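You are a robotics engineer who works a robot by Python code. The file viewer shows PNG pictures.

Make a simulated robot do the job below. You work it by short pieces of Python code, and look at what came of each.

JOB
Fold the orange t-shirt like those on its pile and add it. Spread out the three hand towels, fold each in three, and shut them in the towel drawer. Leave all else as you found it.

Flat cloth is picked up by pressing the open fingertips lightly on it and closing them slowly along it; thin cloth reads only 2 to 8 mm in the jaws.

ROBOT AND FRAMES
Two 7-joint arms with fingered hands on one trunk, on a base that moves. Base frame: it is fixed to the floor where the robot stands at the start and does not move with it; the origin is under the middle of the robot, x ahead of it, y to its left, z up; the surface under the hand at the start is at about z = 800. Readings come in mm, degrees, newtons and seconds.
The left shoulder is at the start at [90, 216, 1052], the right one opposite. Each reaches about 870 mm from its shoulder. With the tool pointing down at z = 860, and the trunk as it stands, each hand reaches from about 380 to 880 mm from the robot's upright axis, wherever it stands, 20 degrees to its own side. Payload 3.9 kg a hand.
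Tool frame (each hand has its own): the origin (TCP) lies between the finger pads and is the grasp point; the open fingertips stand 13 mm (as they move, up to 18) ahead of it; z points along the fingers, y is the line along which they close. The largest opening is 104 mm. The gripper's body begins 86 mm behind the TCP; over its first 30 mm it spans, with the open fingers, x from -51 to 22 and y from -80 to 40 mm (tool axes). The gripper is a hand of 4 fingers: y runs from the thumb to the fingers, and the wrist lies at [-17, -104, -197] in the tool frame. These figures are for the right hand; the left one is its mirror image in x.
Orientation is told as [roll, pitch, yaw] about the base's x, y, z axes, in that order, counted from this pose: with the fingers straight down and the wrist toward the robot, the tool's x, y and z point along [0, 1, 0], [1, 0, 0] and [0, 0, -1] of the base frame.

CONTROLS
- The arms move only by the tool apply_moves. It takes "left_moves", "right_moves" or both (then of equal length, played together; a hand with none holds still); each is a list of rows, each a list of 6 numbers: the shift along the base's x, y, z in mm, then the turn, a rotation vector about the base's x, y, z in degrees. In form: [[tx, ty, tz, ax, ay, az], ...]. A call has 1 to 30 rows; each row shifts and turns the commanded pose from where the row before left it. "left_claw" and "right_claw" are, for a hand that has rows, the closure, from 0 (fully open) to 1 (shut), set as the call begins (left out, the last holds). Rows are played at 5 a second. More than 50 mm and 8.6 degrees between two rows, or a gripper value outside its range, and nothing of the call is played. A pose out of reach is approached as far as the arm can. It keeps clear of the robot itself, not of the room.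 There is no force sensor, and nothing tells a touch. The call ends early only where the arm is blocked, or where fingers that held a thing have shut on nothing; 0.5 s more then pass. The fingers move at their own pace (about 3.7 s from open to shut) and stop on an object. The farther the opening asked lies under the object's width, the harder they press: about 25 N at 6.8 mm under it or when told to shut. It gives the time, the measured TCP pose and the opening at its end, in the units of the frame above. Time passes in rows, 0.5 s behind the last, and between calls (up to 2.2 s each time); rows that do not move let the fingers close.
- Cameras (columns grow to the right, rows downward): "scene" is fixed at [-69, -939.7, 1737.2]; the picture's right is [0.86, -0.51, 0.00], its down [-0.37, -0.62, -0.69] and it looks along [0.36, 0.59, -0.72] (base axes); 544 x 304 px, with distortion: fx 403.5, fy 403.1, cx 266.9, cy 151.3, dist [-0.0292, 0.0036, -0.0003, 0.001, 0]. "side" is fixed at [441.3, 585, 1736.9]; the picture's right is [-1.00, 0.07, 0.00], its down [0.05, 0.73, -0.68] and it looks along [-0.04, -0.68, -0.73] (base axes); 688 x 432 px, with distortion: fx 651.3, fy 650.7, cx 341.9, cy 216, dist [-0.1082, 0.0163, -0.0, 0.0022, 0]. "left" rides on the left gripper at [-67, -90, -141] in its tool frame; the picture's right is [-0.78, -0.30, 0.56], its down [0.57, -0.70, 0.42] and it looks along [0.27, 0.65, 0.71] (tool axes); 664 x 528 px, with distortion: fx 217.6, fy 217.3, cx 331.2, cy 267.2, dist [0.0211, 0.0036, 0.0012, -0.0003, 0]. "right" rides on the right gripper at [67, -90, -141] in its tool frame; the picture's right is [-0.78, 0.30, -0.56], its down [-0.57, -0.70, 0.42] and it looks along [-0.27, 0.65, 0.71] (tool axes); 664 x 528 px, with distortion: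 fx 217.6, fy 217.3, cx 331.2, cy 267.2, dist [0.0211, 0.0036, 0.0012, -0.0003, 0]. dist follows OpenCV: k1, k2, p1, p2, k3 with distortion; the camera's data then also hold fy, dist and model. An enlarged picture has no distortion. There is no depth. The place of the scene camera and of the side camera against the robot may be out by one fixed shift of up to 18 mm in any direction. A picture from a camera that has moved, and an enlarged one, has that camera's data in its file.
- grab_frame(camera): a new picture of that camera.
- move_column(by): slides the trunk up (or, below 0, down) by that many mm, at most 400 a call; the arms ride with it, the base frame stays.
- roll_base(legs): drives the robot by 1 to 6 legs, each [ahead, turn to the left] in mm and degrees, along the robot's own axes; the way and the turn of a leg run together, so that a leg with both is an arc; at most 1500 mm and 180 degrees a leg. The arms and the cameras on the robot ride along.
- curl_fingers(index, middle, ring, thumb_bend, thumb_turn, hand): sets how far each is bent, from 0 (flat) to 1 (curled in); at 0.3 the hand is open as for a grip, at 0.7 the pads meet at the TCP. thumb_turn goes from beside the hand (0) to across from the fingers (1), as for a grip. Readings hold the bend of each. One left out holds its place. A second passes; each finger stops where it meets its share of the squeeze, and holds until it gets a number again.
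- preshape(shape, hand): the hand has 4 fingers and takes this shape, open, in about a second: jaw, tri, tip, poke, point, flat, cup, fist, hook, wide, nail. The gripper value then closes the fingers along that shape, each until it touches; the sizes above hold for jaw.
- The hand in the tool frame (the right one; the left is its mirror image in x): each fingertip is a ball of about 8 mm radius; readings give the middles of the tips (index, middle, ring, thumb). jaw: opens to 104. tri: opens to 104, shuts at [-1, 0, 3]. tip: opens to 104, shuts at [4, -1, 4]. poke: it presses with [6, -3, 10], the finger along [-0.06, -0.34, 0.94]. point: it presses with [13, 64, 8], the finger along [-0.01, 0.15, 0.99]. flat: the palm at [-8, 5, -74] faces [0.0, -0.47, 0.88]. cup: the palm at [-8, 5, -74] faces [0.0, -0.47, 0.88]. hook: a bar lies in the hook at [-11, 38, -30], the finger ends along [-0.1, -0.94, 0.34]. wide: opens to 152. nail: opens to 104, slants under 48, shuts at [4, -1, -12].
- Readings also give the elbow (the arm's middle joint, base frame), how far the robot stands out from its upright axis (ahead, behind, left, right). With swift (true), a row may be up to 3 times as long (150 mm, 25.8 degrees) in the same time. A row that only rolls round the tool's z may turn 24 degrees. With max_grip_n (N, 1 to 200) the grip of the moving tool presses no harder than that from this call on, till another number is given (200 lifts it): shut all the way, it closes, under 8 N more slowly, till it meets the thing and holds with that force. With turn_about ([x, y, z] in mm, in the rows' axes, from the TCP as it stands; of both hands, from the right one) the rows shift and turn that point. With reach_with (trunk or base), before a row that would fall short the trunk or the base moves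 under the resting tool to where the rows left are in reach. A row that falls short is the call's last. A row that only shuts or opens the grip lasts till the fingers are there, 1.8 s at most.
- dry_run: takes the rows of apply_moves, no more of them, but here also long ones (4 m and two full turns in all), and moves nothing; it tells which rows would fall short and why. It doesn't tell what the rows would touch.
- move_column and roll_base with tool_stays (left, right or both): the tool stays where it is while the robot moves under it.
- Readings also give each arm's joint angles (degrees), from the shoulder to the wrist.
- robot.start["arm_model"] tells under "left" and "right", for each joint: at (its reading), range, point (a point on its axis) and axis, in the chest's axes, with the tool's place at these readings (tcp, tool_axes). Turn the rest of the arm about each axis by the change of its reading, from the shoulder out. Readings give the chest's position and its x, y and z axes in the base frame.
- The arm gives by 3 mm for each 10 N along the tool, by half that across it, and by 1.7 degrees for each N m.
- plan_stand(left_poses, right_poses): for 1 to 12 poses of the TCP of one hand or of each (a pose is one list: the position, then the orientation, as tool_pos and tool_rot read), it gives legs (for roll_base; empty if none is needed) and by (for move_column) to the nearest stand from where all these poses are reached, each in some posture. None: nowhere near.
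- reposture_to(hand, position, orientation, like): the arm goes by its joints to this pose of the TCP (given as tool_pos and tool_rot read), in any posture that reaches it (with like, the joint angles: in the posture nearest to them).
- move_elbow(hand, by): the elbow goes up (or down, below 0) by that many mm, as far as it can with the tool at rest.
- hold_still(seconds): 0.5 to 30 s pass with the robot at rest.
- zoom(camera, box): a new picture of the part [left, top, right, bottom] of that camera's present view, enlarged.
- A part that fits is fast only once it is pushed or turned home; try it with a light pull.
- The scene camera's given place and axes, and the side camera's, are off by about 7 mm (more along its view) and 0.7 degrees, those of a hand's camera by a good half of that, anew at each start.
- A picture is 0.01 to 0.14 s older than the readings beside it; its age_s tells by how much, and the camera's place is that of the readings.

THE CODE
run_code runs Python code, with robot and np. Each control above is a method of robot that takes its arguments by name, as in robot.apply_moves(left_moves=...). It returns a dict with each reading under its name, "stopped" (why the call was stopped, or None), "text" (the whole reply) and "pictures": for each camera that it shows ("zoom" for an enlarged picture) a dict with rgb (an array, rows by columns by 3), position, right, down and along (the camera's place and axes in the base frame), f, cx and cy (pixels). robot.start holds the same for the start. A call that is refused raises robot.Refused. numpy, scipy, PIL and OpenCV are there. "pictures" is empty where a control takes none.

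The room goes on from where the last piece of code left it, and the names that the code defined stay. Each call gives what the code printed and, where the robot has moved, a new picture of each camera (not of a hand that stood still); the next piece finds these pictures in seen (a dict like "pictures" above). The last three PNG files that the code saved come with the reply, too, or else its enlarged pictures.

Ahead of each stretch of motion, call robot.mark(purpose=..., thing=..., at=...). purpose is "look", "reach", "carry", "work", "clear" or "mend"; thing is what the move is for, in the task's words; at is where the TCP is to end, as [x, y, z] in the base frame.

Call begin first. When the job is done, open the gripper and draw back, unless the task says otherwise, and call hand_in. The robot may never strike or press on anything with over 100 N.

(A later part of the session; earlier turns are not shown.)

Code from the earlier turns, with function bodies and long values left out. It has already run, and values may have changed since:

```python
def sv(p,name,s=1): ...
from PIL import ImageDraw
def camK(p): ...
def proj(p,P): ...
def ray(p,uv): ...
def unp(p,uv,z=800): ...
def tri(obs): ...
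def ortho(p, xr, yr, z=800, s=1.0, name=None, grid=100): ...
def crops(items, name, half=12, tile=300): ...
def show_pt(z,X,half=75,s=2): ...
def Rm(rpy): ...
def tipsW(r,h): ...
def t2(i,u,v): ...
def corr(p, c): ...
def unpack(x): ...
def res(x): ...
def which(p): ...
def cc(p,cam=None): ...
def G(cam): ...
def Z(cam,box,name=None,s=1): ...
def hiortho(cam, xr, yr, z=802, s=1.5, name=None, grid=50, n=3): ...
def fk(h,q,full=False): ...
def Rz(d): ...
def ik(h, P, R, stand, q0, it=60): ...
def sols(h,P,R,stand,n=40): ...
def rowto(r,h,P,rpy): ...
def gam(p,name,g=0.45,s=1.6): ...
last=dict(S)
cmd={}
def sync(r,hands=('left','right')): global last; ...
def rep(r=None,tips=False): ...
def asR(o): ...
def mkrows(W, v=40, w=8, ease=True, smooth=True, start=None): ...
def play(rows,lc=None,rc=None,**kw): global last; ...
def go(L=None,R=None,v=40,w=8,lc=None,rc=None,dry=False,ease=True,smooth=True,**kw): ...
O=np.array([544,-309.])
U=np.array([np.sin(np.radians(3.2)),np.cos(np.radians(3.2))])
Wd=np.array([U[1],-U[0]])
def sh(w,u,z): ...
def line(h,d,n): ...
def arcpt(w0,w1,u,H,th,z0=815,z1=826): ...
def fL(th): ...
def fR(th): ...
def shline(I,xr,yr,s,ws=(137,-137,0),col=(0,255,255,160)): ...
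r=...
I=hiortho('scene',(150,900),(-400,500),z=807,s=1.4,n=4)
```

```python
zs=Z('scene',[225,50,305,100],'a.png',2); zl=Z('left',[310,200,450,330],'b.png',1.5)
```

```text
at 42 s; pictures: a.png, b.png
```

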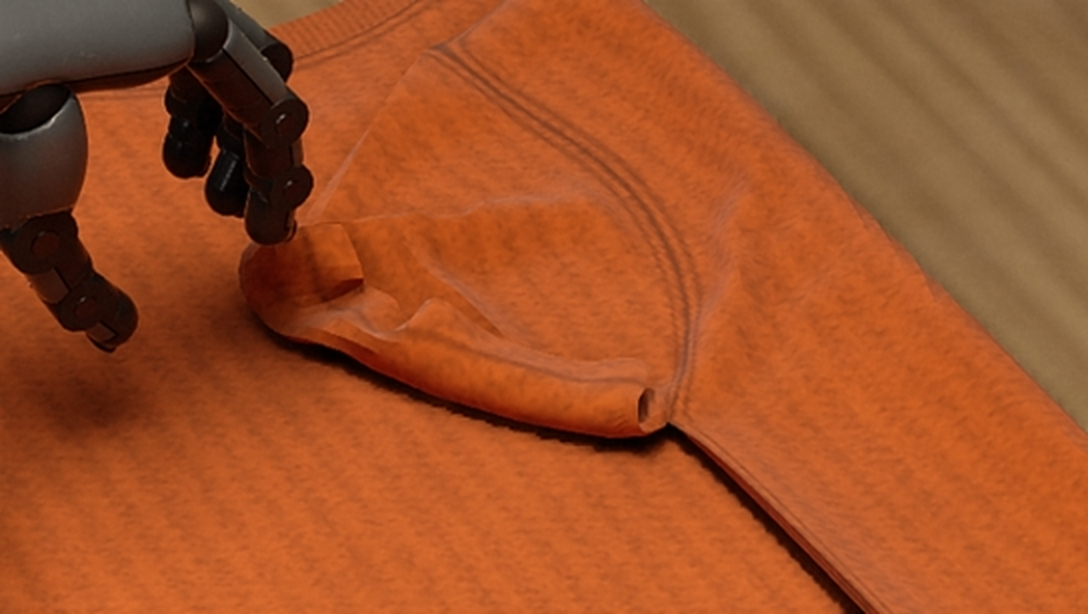

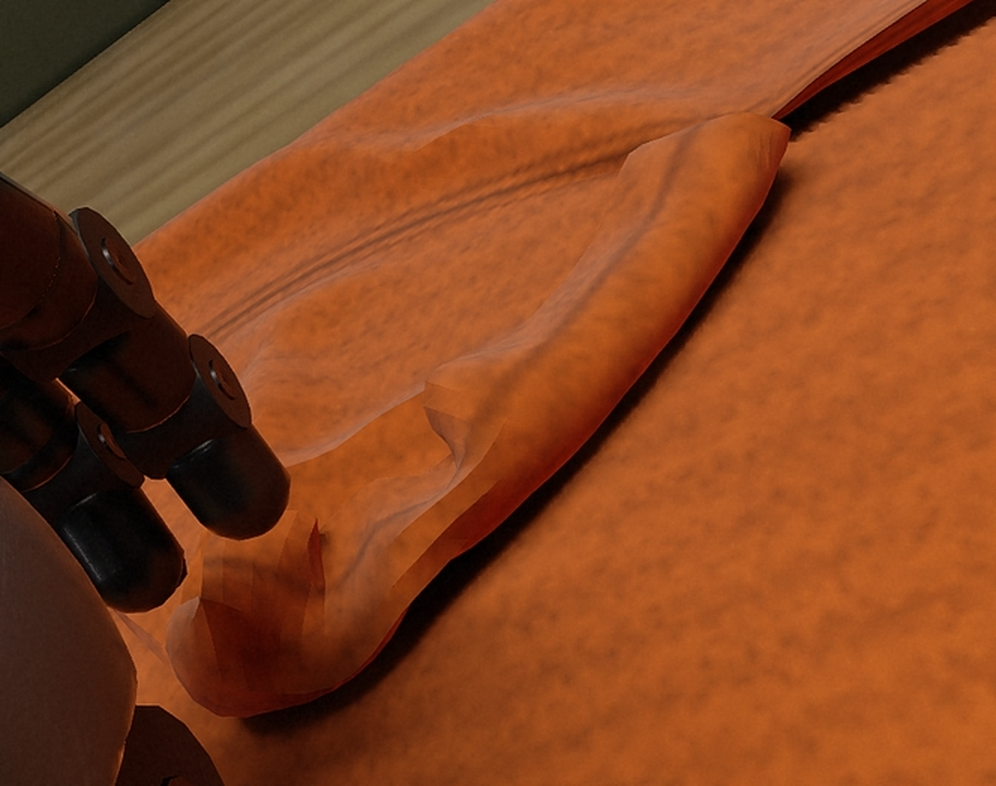

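```python
d=np.array([-0.874,-0.486,0]); ori=(0,0,29)
Rb=Rz(29)@Rm([0,10,0])
tipm=Rb@np.array([11,27,4.3])
print(tipm, Rb@np.array([0.6,-28.3,3]))
f0=np.array([583,205,820.5])-tipm
robot.mark(purpose='work',thing='orange t-shirt: smooth the far cuff',at=[float(a) for a in f0+100*d])
gR=sh(-228,30,0)
Lw=[(f0+[-35,0,35],Rz(22)@Rm([0,2,0])),(f0+[0,0,18],Rb),(f0,Rb)]
Rw=[(sh(-120,30,870),(0,-8,-3)),(sh(-215,30,855),(0,0,-3)),(sh(-228,30,840),(0,0,-3))]
r=go(L=Lw,R=Rw,v=30,w=7); rep()
r=go(L=[(f0+45*d+[0,0,-0.5],Rb),(f0+100*d+[0,0,-2],Rb)],v=12); rep()
zs=Z('scene',[215,50,305,105],'a.png',2)
```

```text
[17.27 22.15 -8.92] [-25.12 -13.24   1.96]
!! time: 45.4
left_tool_pos: [565.3, 182.6, 843.5]
left_tool_rot: [0.0, 10.1, 29.0]
left_finger_gap: 39.8
left_shape: jaw
left_bend: [0.55, 0.55, 0.55, 0.55, 1.0]
left_fingertips: [[-9.9, 27.5, 3.8], [11.0, 28.0, 4.4], [31.3, 27.5, 1.8], [0.0, -29.5, 3.3]]
left_joint angles: [65.5, 51.2, -55.8, 94.1, 54.4, -92.1, 79.8]
left_elbow: [227.0, 381.0, 994.1]
right_tool_pos: [352.9, -268.2, 861.4]
right_tool_rot: [0.1, -2.3, -2.9]
right_finger_gap: 39.0
right_shape: jaw
right_bend: [0.55, 0.55, 0.55, 0.56, 1.0]
right_fingertips: [[7.8, 28.2, 3.4], [-10.8, 28.2, 4.2], [-31.4, 28.5, -0.9], [0.0, -28.6, 2.
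t 45.4 stopped None base [-96.8, -2.5, 0.1] chest [-98.4, -0.3, 1026.2]
  left [565.3, 182.6, 843.5] [0.0, 10.1, 29.0] gap 39.8 q [66, 51, -56, 94, 54, -92, 80] el [227, 381, 994]
  right [352.9, -268.2, 861.4] [0.1, -2.3, -2.9] gap 39.0 q [11, 13, 1, 144, 9, -115, 14] el [60, -284, 755]
t 47.9 stopped None base [-96.8, -2.5, 0.1] chest [-98.6, -0.3, 1026.1]
  left [478.5, 134.6, 827.7] [-0.1, 9.9, 29.0] gap 39.8 q [60, 54, -56, 115, 53, -99, 94] el [210, 399, 978]
  right [353.0, -268.1, 861.5] [0.0, -2.2, -2.9] gap 39.0 q [11, 13, 1, 144, 9, -115, 14] el [61, -284, 755]
at 48 s; pictures: scene, right, left, side, a.png
```

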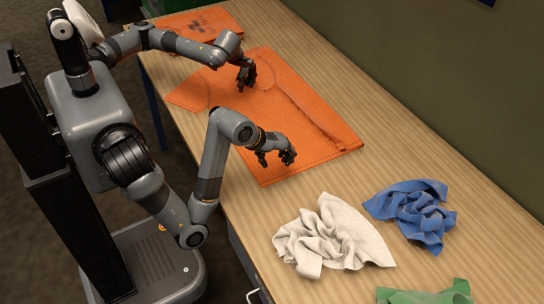

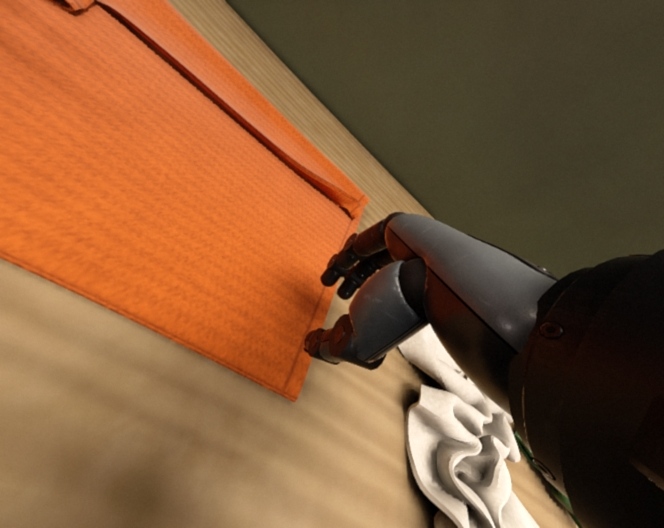

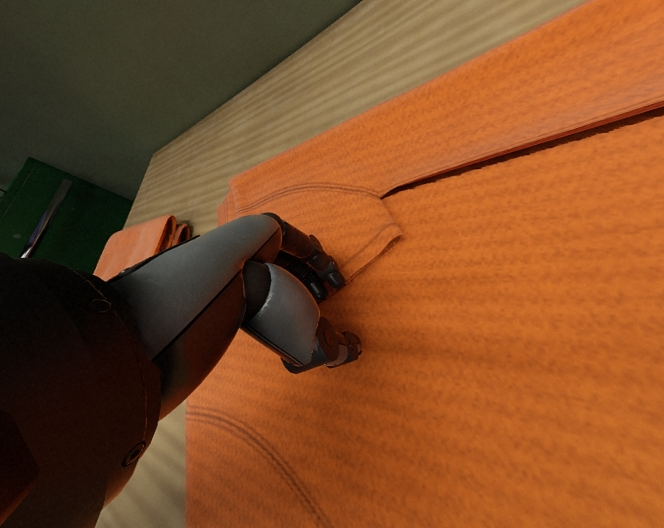

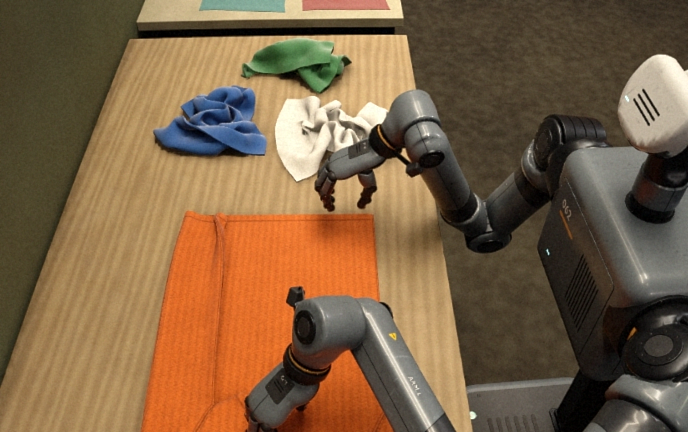

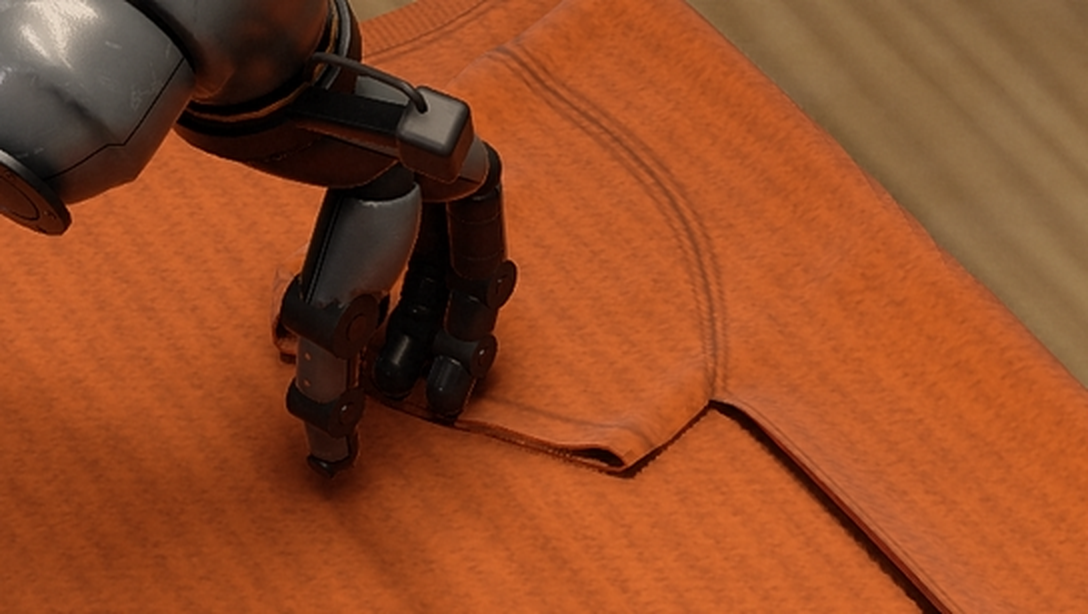

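```python
robot.mark(purpose='reach',thing='orange t-shirt, near sleeve and hem corner',at=[237,201,818])
r=go(L=[((462,128,835),None),((425,175,865),(0,0,28))],v=25,lc=0.65); 
r=robot.roll_base(legs=[[-150,0]],tool_stays='right'); sync(r); rep()
go(L=[((237,201,840),(0,0,28)),((237,201,816),None)],R=[((315,-267,835),(0,0,-3)),((315,-267,810),None)],v=20,dry=True)
I=hiortho('scene',(150,800),(-400,500),z=807,s=1.4,n=4); shline(I,(150,800),(-400,500),1.4).save('a.png')
```

```text
t 53.1 stopped None base [-249.3, -0.0, 0.3] chest [-251.4, -0.2, 1026.0]
  left [272.4, 174.3, 865.1] [0.1, -0.2, 27.9] gap 37.5 q [55, 67, -52, 134, 48, -103, 98] el [13, 447, 996]
  right [349.7, -269.0, 861.3] [0.0, -2.2, -2.8] gap 39.0 q [30, 16, 1, 113, 11, -102, 15] el [-3, -289, 801]
5 rows: every row is in reach
left fingertips at the last pose, as now bent (base frame): [[264.0, 205.0, 812.0], [254.0, 223.0, 812.0], [245.0, 242.0, 815.0], [213.0, 188.0, 813.0]]
right fingertips at the last pose, as now bent (base frame): [[343.0, -260.0, 806.0], [342.0, -280.0, 806.0], [341.0, -300.0, 810.0], [286.0, -266.0, 807.0]]
at 53 s; pictures: scene, right, left, side, a.png
```

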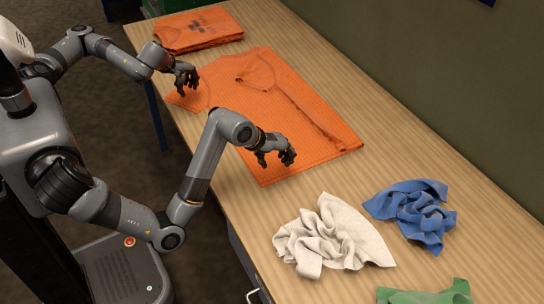

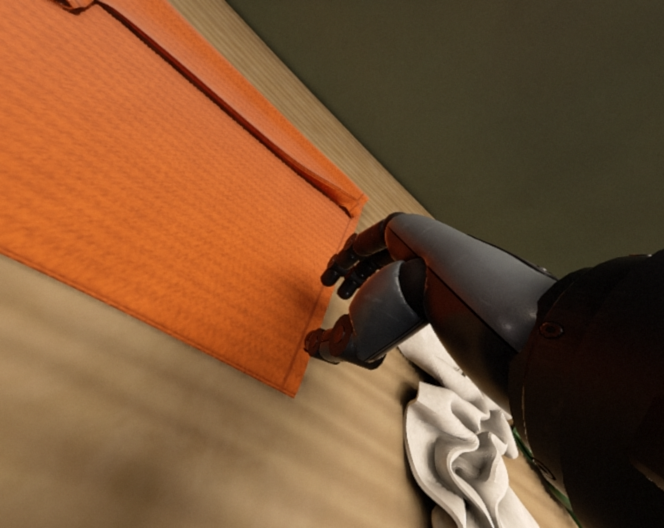

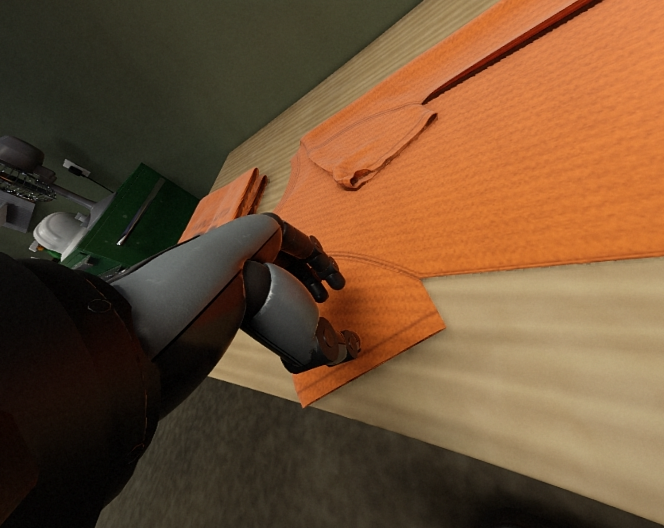

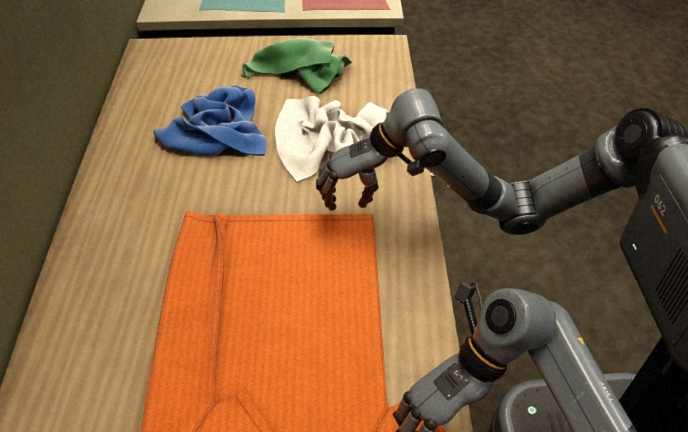

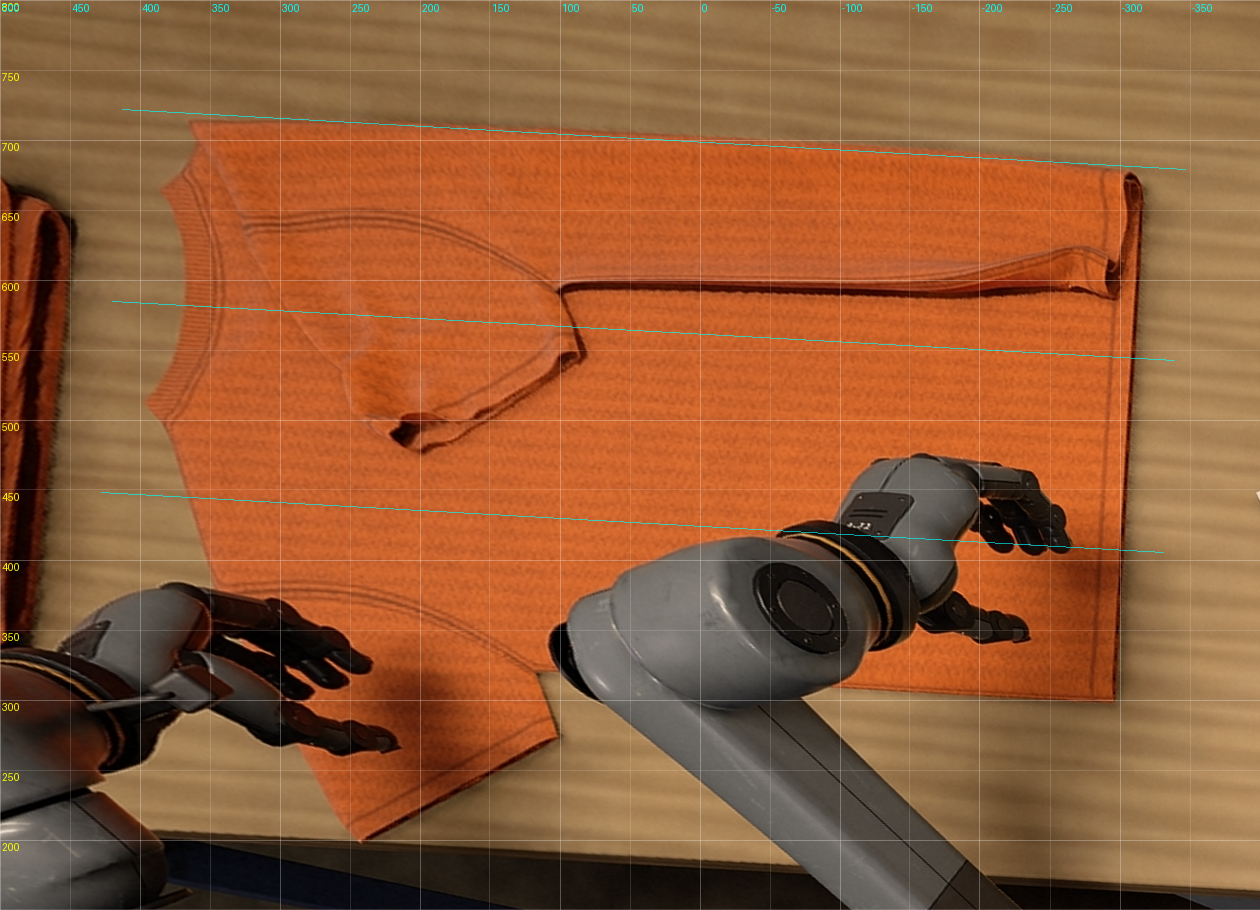

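```python
r=robot.move_elbow(hand='right',by=210); sync(r,['right']); rep()
oL=Rz(28)@Rm([0,-3,0]); oR=Rz(-3)@Rm([0,-3,0])
r=go(L=[((239,199,838),oL),((239,199,822),None),((239,199,815),None)],R=[((317,-268,833),oR),((317,-268,818),None),((317,-268,811),None)],v=14,rc=0.65); rep(tips=True)
zR=Z('right',[270,240,400,380],'a.png'); zL=Z('left',[270,240,400,380],'b.png')
```

```text
t 55.2 stopped None base [-249.2, -0.0, 0.3] chest [-251.4, -0.3, 1025.6]
  left [272.4, 174.2, 865.2] [0.1, -0.2, 27.9] gap 37.5 q [55, 67, -52, 134, 48, -103, 98] el [13, 447, 996]
  right [350.1, -269.0, 861.4] [0.0, -2.2, -2.7] gap 39.0 q [43, 79, -41, 120, 54, -69, 58] el [-46, -485, 1011]
t 57.0 stopped None base [-249.2, -0.0, 0.3] chest [-252.6, -0.5, 1025.8]
  left [238.6, 199.1, 817.0] [0.1, -3.1, 27.8] gap 37.5 q [44, 73, -55, 142, 36, -97, 101] el [-29, 472, 986]
     bend [0.56, 0.56, 0.56, 0.55, 1.0] tips [[-9.0, 25.9, 4.1], [11.1, 25.4, 3.6], [32.2, 25.8, 1.4], [0.0, -27.9, 1.4]] cmd [239. 199. 815.]
  right [316.1, -268.5, 812.9] [0.1, -3.2, -3.3] gap 37.5 q [33, 82, -42, 127, 45, -64, 65] el [-75, -496, 1005]
     bend [0.56, 0.56, 0.56, 0.56, 1.0] tips [[9.1, 26.2, 4.0], [-11.0, 26.0, 4.3], [-31.7, 26.7, 0.9], [0.3, -26.5, 3.0]] cmd [ 317. -268.  811.]
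at 57 s; pictures: scene, right, left, side, a.png, b.png
```

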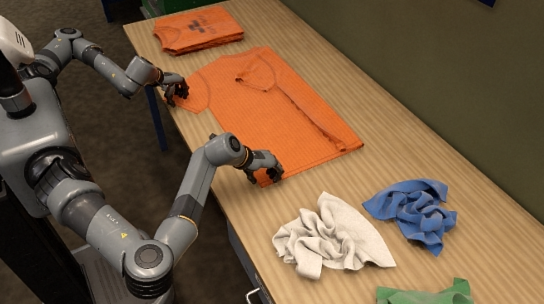

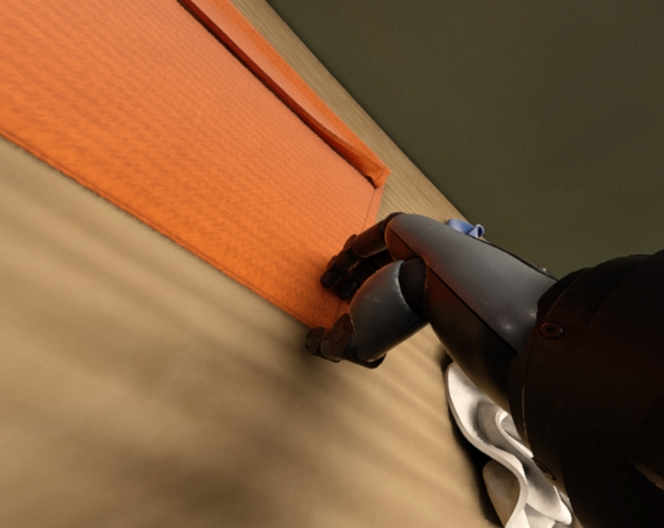

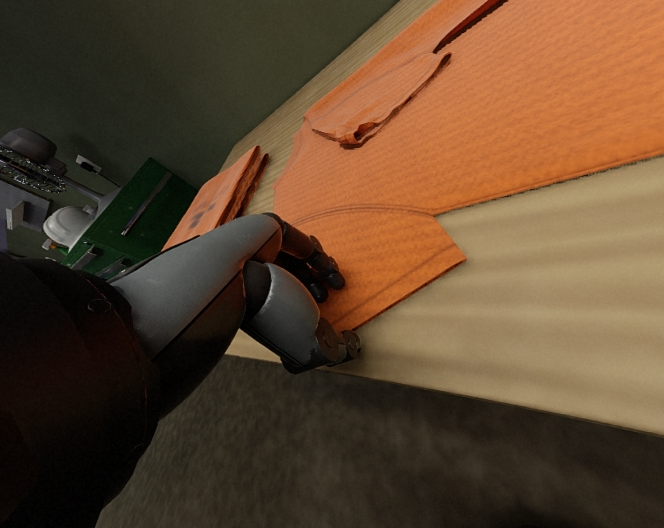

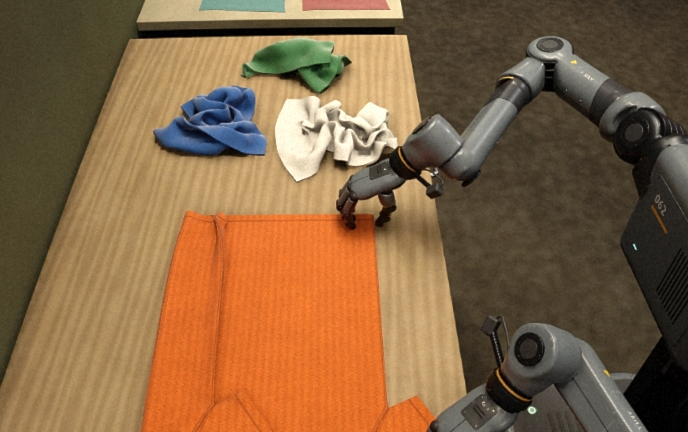

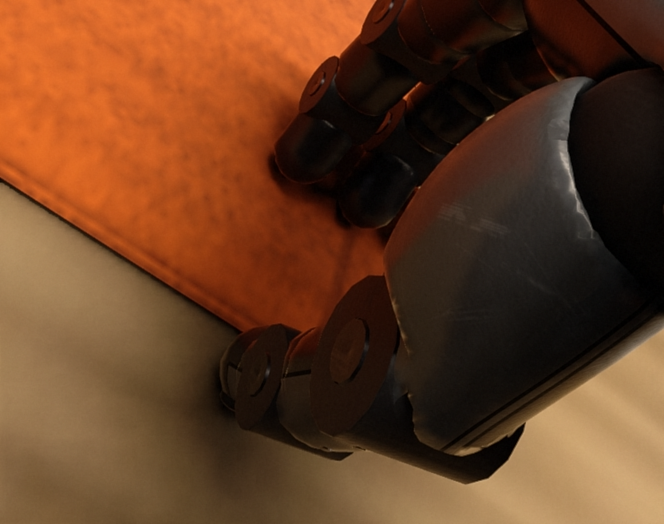

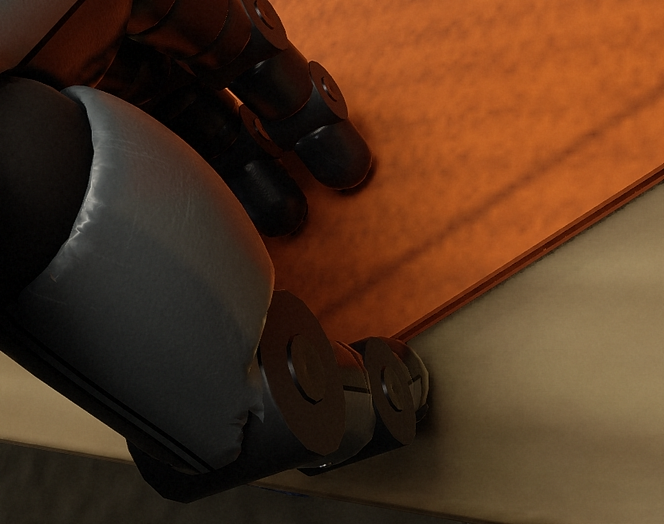

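```python
robot.mark(purpose='work',thing='orange t-shirt: pinch near side',at=[255,207,815])
def closeon(dl=None,dr=None,n=7,extra=2,dz=-1.0):
    rows={}
    for h,d in (('left',dl),('right',dr)):
        if d is None: continue
        ax=cmd[h][1][:,1].copy(); ax[2]=0; ax/=np.linalg.norm(ax)
        a=np.r_[line(h,ax*d,n),np.zeros((extra,6))]; a[0,2]+=dz; rows[h]=a
    return play(rows,lc=1 if dl is not None else None,rc=1 if dr is not None else None)
r=closeon(17,17,n=6,extra=2); rep(tips=True)
zR=Z('right',[270,240,400,380],'a.png'); zL=Z('left',[270,240,400,380],'b.png')
def wu(P): d=np.array(P[:2])-O; return round(float(d@Wd),1),round(float(d@U),1)
print(wu(last['left_tool_pos']),wu(last['right_tool_pos']))
```

```text
t 59.0 stopped None base [-249.1, -0.0, 0.3] chest [-252.8, -0.4, 1025.6]
  left [253.9, 207.0, 818.0] [0.0, -3.3, 27.8] gap 0.0 q [44, 74, -54, 139, 36, -96, 100] el [-28, 472, 987]
     bend [0.69, 0.71, 0.72, 0.7, 1.0] tips [[-7.5, 4.1, 5.3], [11.0, 3.8, 5.1], [29.4, -0.1, 0.4], [0.3, -12.2, 4.0]] cmd [254. 207. 814.]
  right [333.5, -267.8, 813.1] [0.1, -3.3, -3.1] gap 0.0 q [36, 79, -43, 123, 45, -64, 63] el [-62, -490, 995]
     bend [0.7, 0.71, 0.72, 0.7, 1.0] tips [[7.3, 4.6, 3.8], [-10.8, 1.9, 5.4], [-28.6, 0.2, -0.2], [-1.0, -10.9, 3.9]] cmd [ 334.  -268.9  810. ]
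(-318.5, 499.0) (-212.5, 29.4)
at 59 s; pictures: scene, right, left, side, a.png, b.png
```

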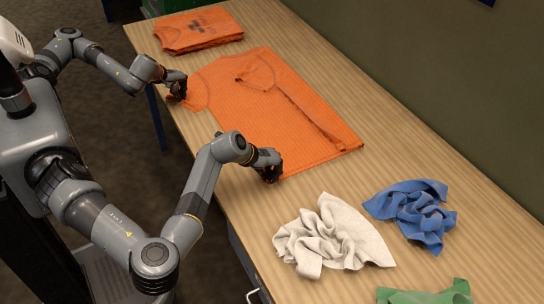

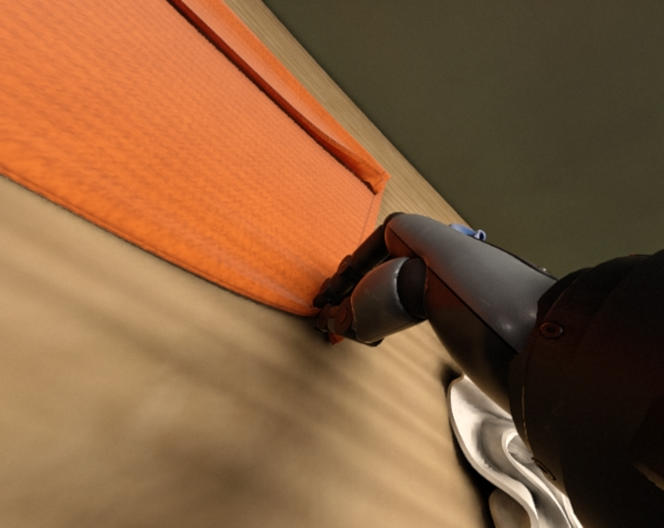

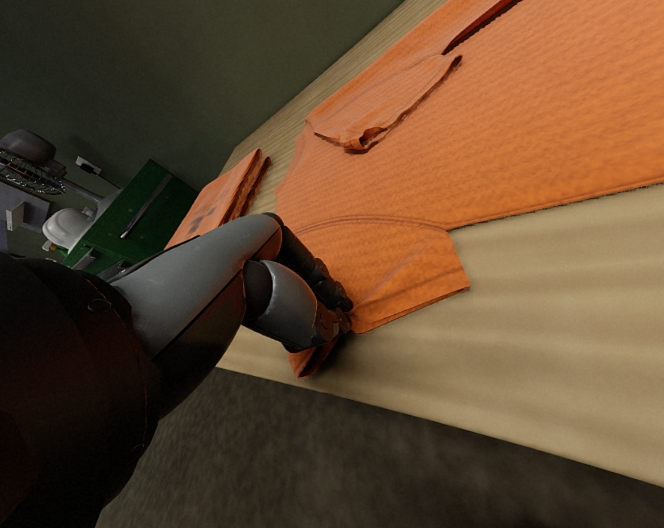

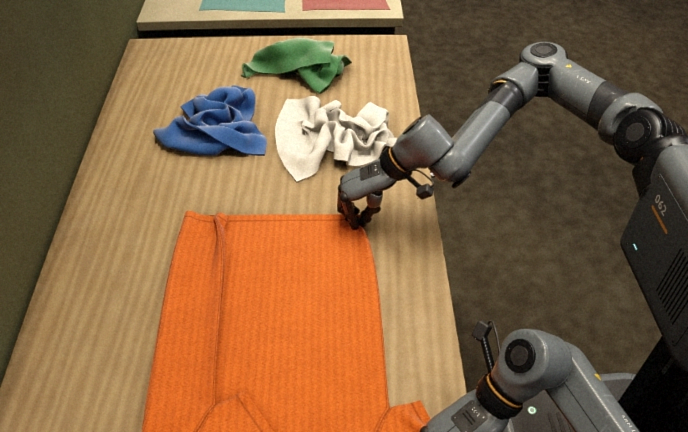

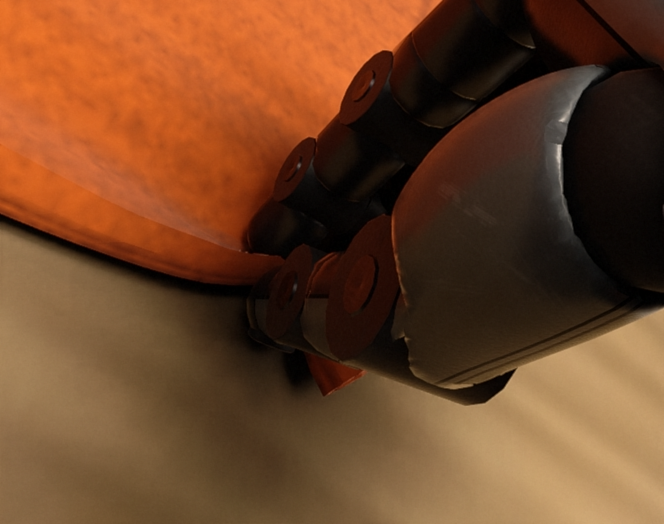

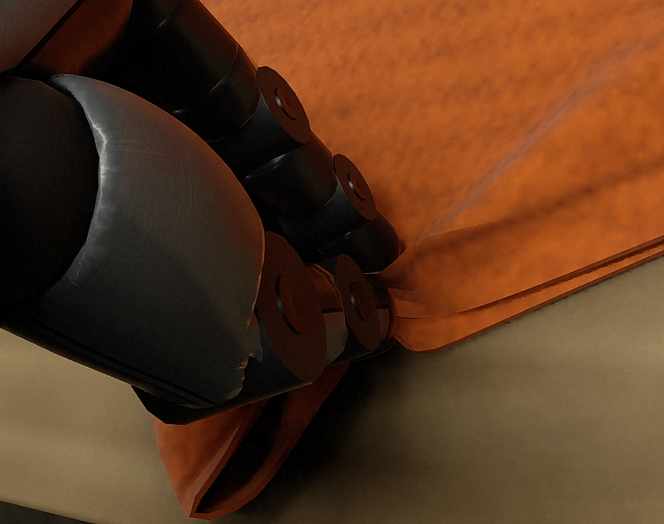

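```python
def nL(th): return (arcpt(-318,27,499,135,th,818,832),Rz(28-60*th/180)@Rm([0,-3+28*th/180,0]))
def nR(th): return (arcpt(-212,-76,29,55,th,813,821),Rz(-3)@Rm([0,-3+28*th/180,0]))
def chk(h,poses,stand,q=None):
    q=q if q is not None else last[h+'_joint angles']
    for P,o in poses:
        q,e,er,pts=ik(h,P,asR(o),stand,q); print(h[0],np.round(P),q.round(),'err',round(e,1),round(er,1),'el',pts[3].round())
    return q
q=chk('right',[nR(t) for t in (30,60,85)],(-251,0,0,1026))
for bx in (-170,-100,-32): q=chk('right',[nR(85)],(bx,0,0,1026),q)
q=chk('right',[nR(t) for t in (120,150,180)],(-32,0,0,1026),q)
q=chk('left',[nL(t) for t in (20,47)],(-251,0,0,1026))
q=chk('left',[nL(t) for t in (125,150,180)],(-32,0,0,1026),q)
go(L=[nL(t) for t in (12,25,37,48)],R=[nR(t) for t in (22,44,66,85)],v=22,dry=True);
```

```text
r [ 343. -269.  842.] [ 43.  78. -42. 119.  56. -70.  57.] err 0.1 0.0 el [ -42. -483. 1006.]
r [ 368. -270.  863.] [ 51.  72. -43. 110.  63. -77.  51.] err 0.1 0.0 el [ -10. -465. 1008.]
r [ 396. -272.  872.] [ 58.  66. -45.  99.  66. -81.  45.] err 0.0 0.0 el [  21. -443. 1008.]
r [ 396. -272.  872.] [ 47.  80. -39. 119.  70. -80.  53.] err 0.0 0.0 el [  41. -483. 1025.]
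r [ 396. -272.  872.] [ 37.  95. -31. 134.  75. -73.  59.] err 0.0 0.0 el [  50. -502. 1067.]
r [ 396. -272.  872.] [-63. 108.  66. 141.  80. -64.  61.] err 3.2 1.0 el [  52. -495. 1125.]
r [ 436. -274.  866.] [-63. 118.  65. 130.  88. -63.  57.] err 0.0 0.0 el [  97. -479. 1143.]
r [ 461. -275.  847.] [-63. 126.  62. 121.  94. -60.  53.] err 0.0 0.0 el [ 133. -460. 1155.]
r [ 470. -276.  821.] [-63. 133.  58. 114. 100. -58.  50.] err 0.0 0.0 el [ 160. -441. 1162.]
l [265. 206. 866.] [ 49.  77. -47. 138.  50. -93.  90.] err 0.1 0.0 el [ -28.  476. 1013.]
l [309. 204. 920.] [ 58.  73. -43. 125.  63. -91.  73.] err 0.0 0.0 el [  -0.  461. 1029.]
l [525. 192. 938.] [ 64.  69. -41. 114.  82. -92.  42.] err 0.0 0.0 el [ 242.  444. 1039.]
l [576. 189. 897.] [ 67.  59. -47.  98.  80. -90.  27.] err 0.1 0.0 el [ 276.  410. 1023.]
l [599. 188. 832.] [ 67.  52. -53.  86.  78. -87.  13.] err 0.1 0.0 el [ 295.  382. 1002.]
7 rows: every row is in reach
left fingertips at the last pose, as now bent (base frame): [[314.0, 197.0, 918.0], [310.0, 215.0, 917.0], [305.0, 232.0, 922.0], [301.0, 203.0, 920.0]]
right fingertips at the last pose, as now bent (base frame): [[398.0, -264.0, 867.0], [396.0, -282.0, 867.0], [393.0, -300.0, 872.0], [384.0, -272.0, 870.0]]
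at 62 s; pictures: scene, side
```

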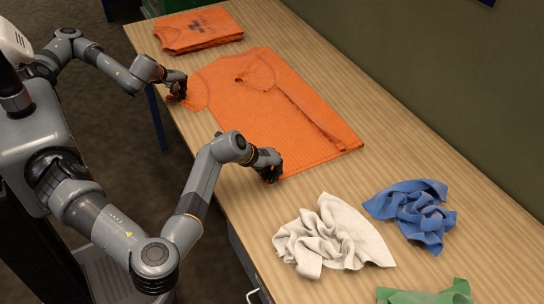

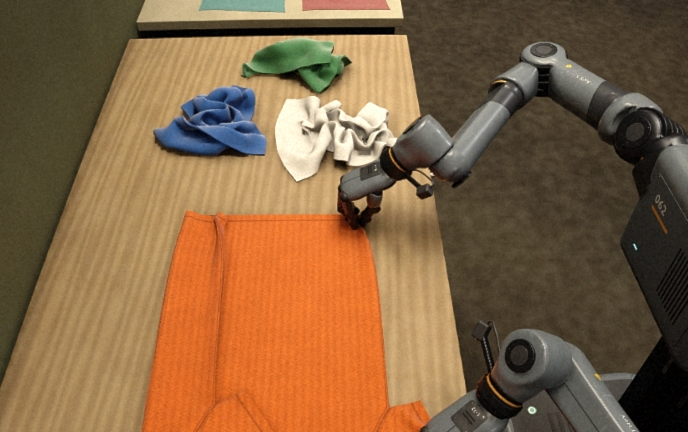

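```python
robot.mark(purpose='work',thing='orange t-shirt: fold near side in',at=[float(a) for a in nL(180)[0]])
r=go(L=[nL(t) for t in (15,30,46,62)],R=[nR(t) for t in (24,48,72,95)],v=24); rep()
```

```text
t 63.8 stopped None base [-249.2, -0.0, 0.3] chest [-251.5, -0.4, 1025.5]
  left [345.9, 201.7, 942.3] [0.1, 6.7, 7.3] gap 0.0 q [64, 68, -44, 114, 67, -92, 62] el [26, 440, 1033]
  right [406.8, -271.2, 871.7] [-0.1, 11.5, -2.9] gap 0.0 q [60, 64, -47, 95, 67, -82, 43] el [33, -433, 1009]
at 64 s; pictures: scene, right, left, side
```

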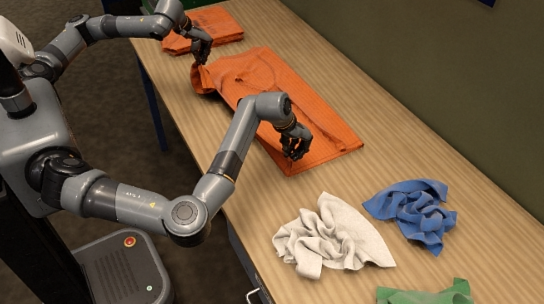

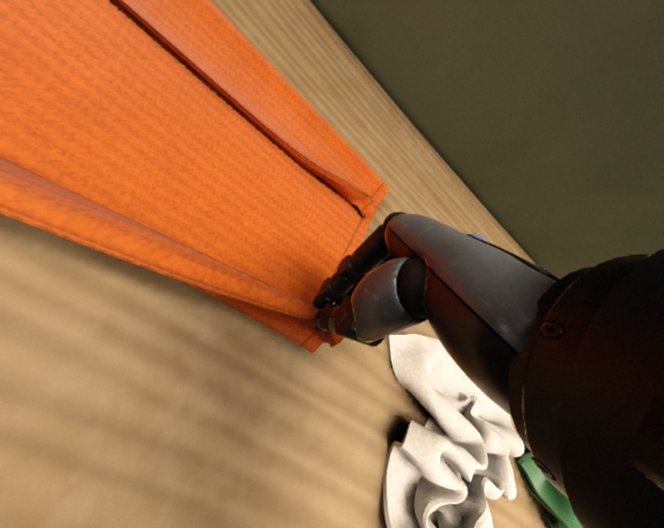

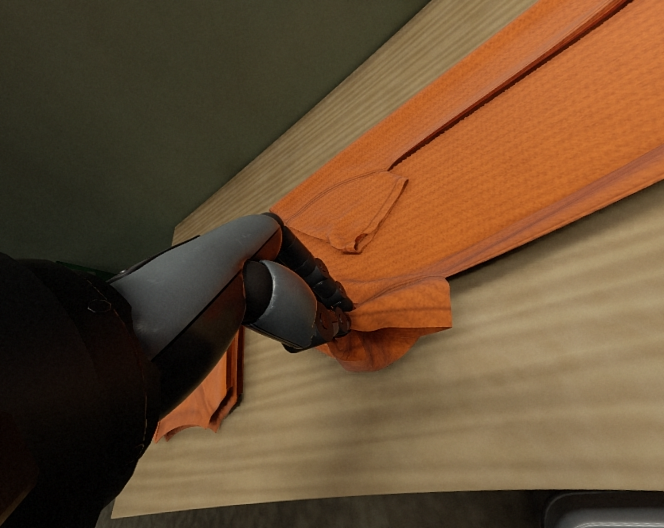

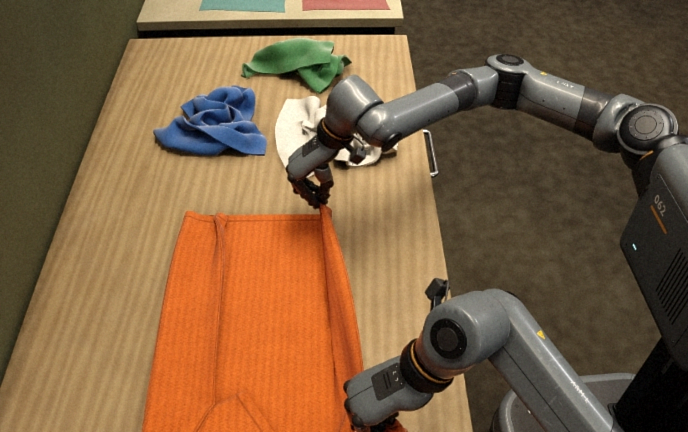

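```python
r=robot.roll_base(legs=[[160,0]],tool_stays='right'); sync(r); rep()
Lw=[nL(t) for t in (130,148,166)];Rw=[nR(t) for t in (120,145,168)]
go(L=Lw,R=Rw,v=22,dry=True)
r=go(L=Lw,R=Rw,v=22); rep()
I=hiortho('scene',(250,800),(-400,500),z=809,s=1.4,n=4); shline(I,(250,800),(-400,500),1.4).save('a.png')
I=hiortho('side',(250,800),(-400,200),z=809,s=1.4,n=3); shline(I,(250,800),(-400,200),1.4).save('b.png')
```

```text
t 69.0 stopped None base [-89.1, 0.1, -0.0] chest [-90.2, -0.3, 1025.6]
  left [506.4, 203.8, 942.6] [0.1, 6.5, 7.5] gap 0.0 q [64, 68, -44, 114, 66, -91, 62] el [186, 442, 1033]
  right [408.4, -270.3, 872.2] [0.0, 12.1, -2.8] gap 0.0 q [39, 92, -32, 133, 77, -76, 58] el [70, -501, 1060]
9 rows: every row is in reach
left fingertips at the last pose, as now bent (base frame): [[591.0, 182.0, 859.0], [600.0, 197.0, 857.0], [607.0, 214.0, 863.0], [585.0, 194.0, 864.0]]
right fingertips at the last pose, as now bent (base frame): [[470.0, -269.0, 827.0], [468.0, -287.0, 826.0], [467.0, -305.0, 832.0], [459.0, -276.0, 833.0]]
t 71.4 stopped None base [-89.2, 0.1, -0.0] chest [-89.8, -0.3, 1025.6]
  left [594.5, 188.2, 862.6] [0.0, 22.8, -27.4] gap 0.0 q [74, 44, -52, 69, 77, -88, 9] el [262, 340, 1018]
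  right [469.0, -275.7, 831.8] [-0.3, 22.9, -3.2] gap 0.0 q [50, 73, -42, 110, 75, -87, 48] el [147, -468, 1005]
at 72 s; pictures: scene, right, left, side, a.png, b.png
```

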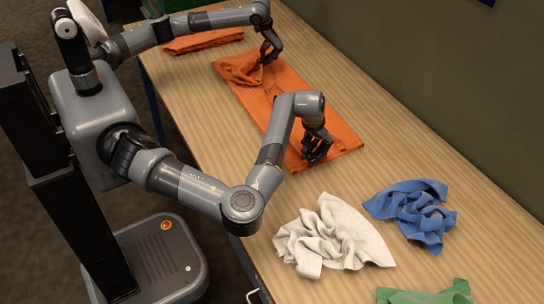

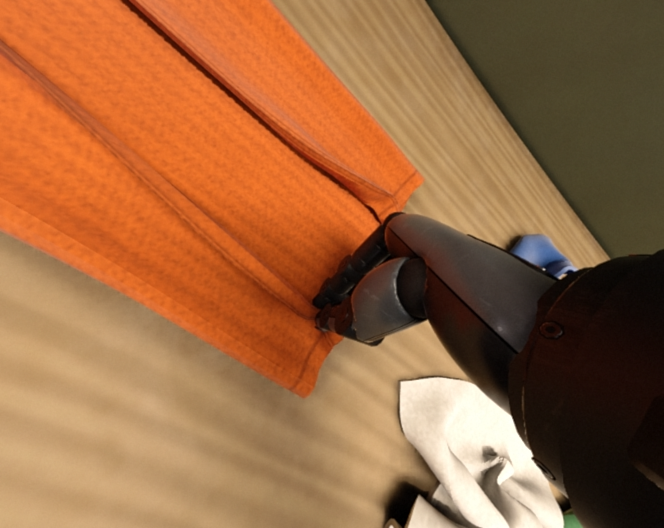

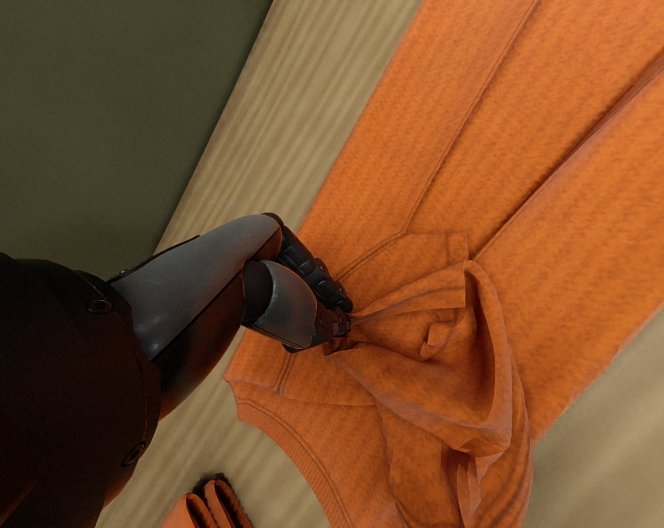

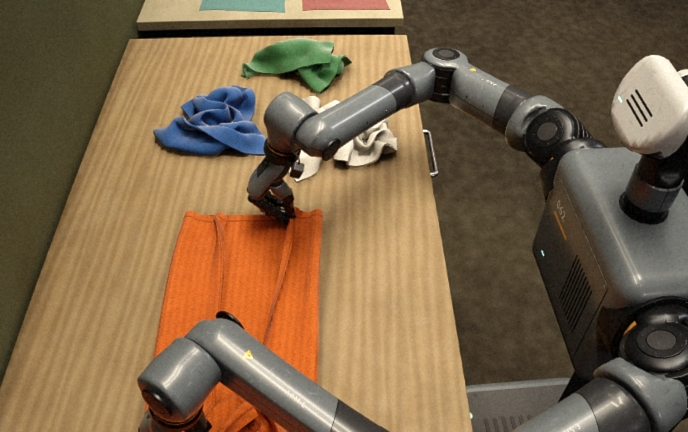

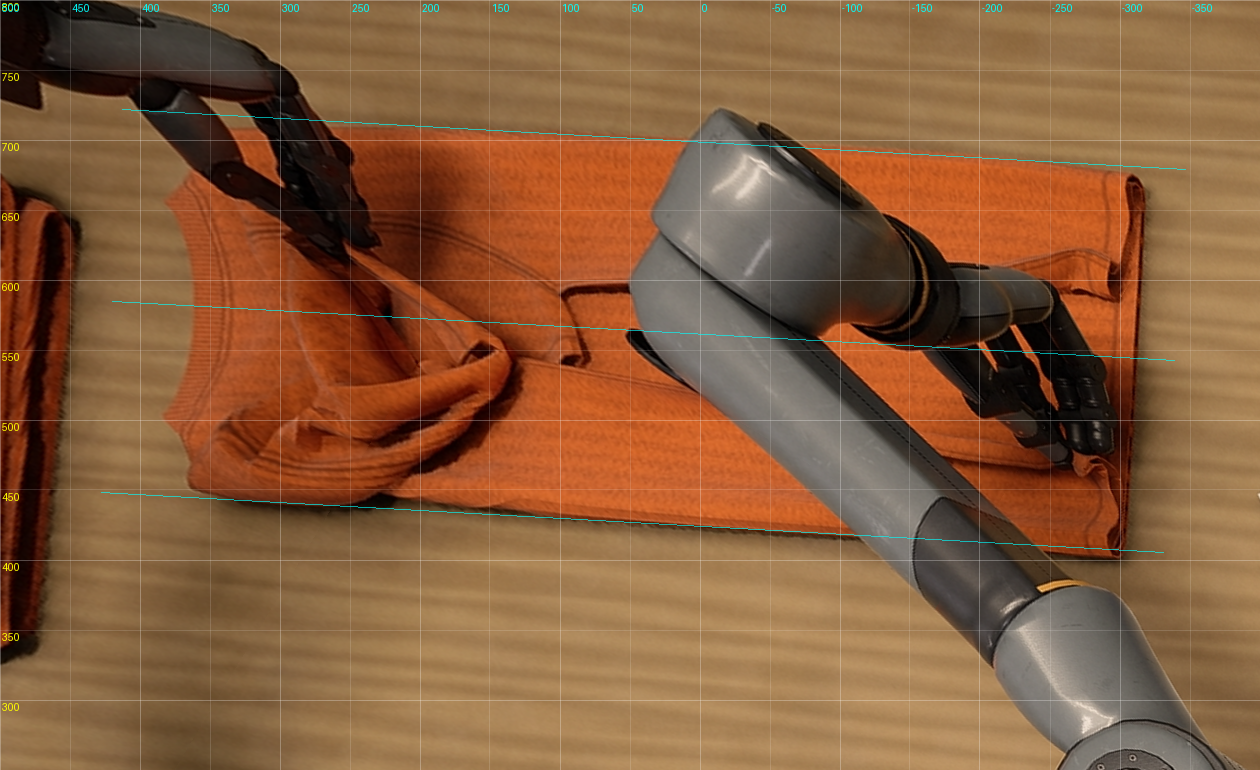

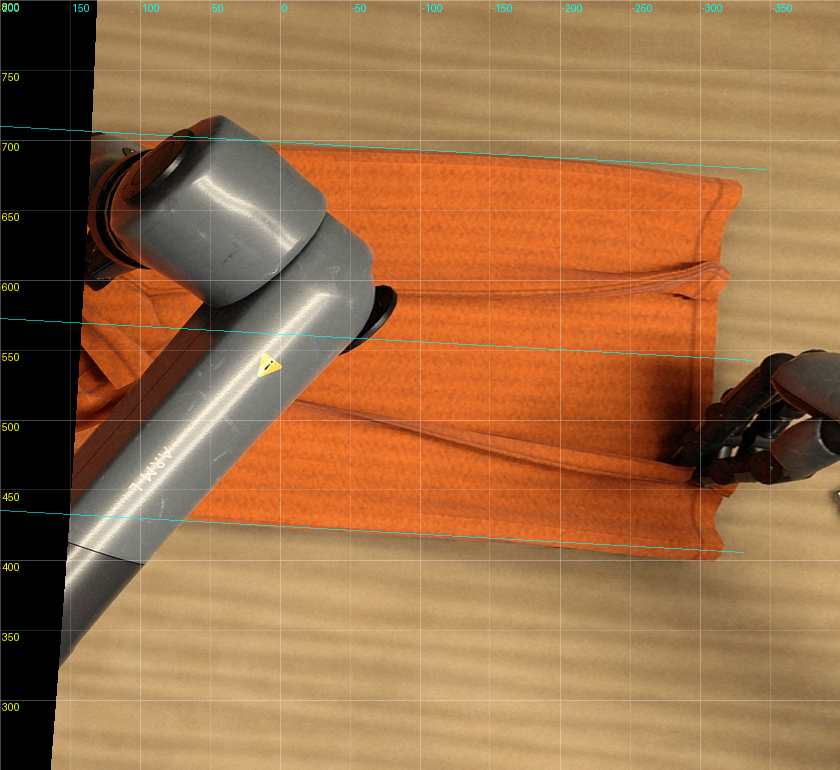

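```python
zs=Z('scene',[205,45,295,100],'a.png',2); zl=Z('left',[300,230,560,528],'b.png',1.7)
```

```text
at 72 s; pictures: a.png, b.png
```

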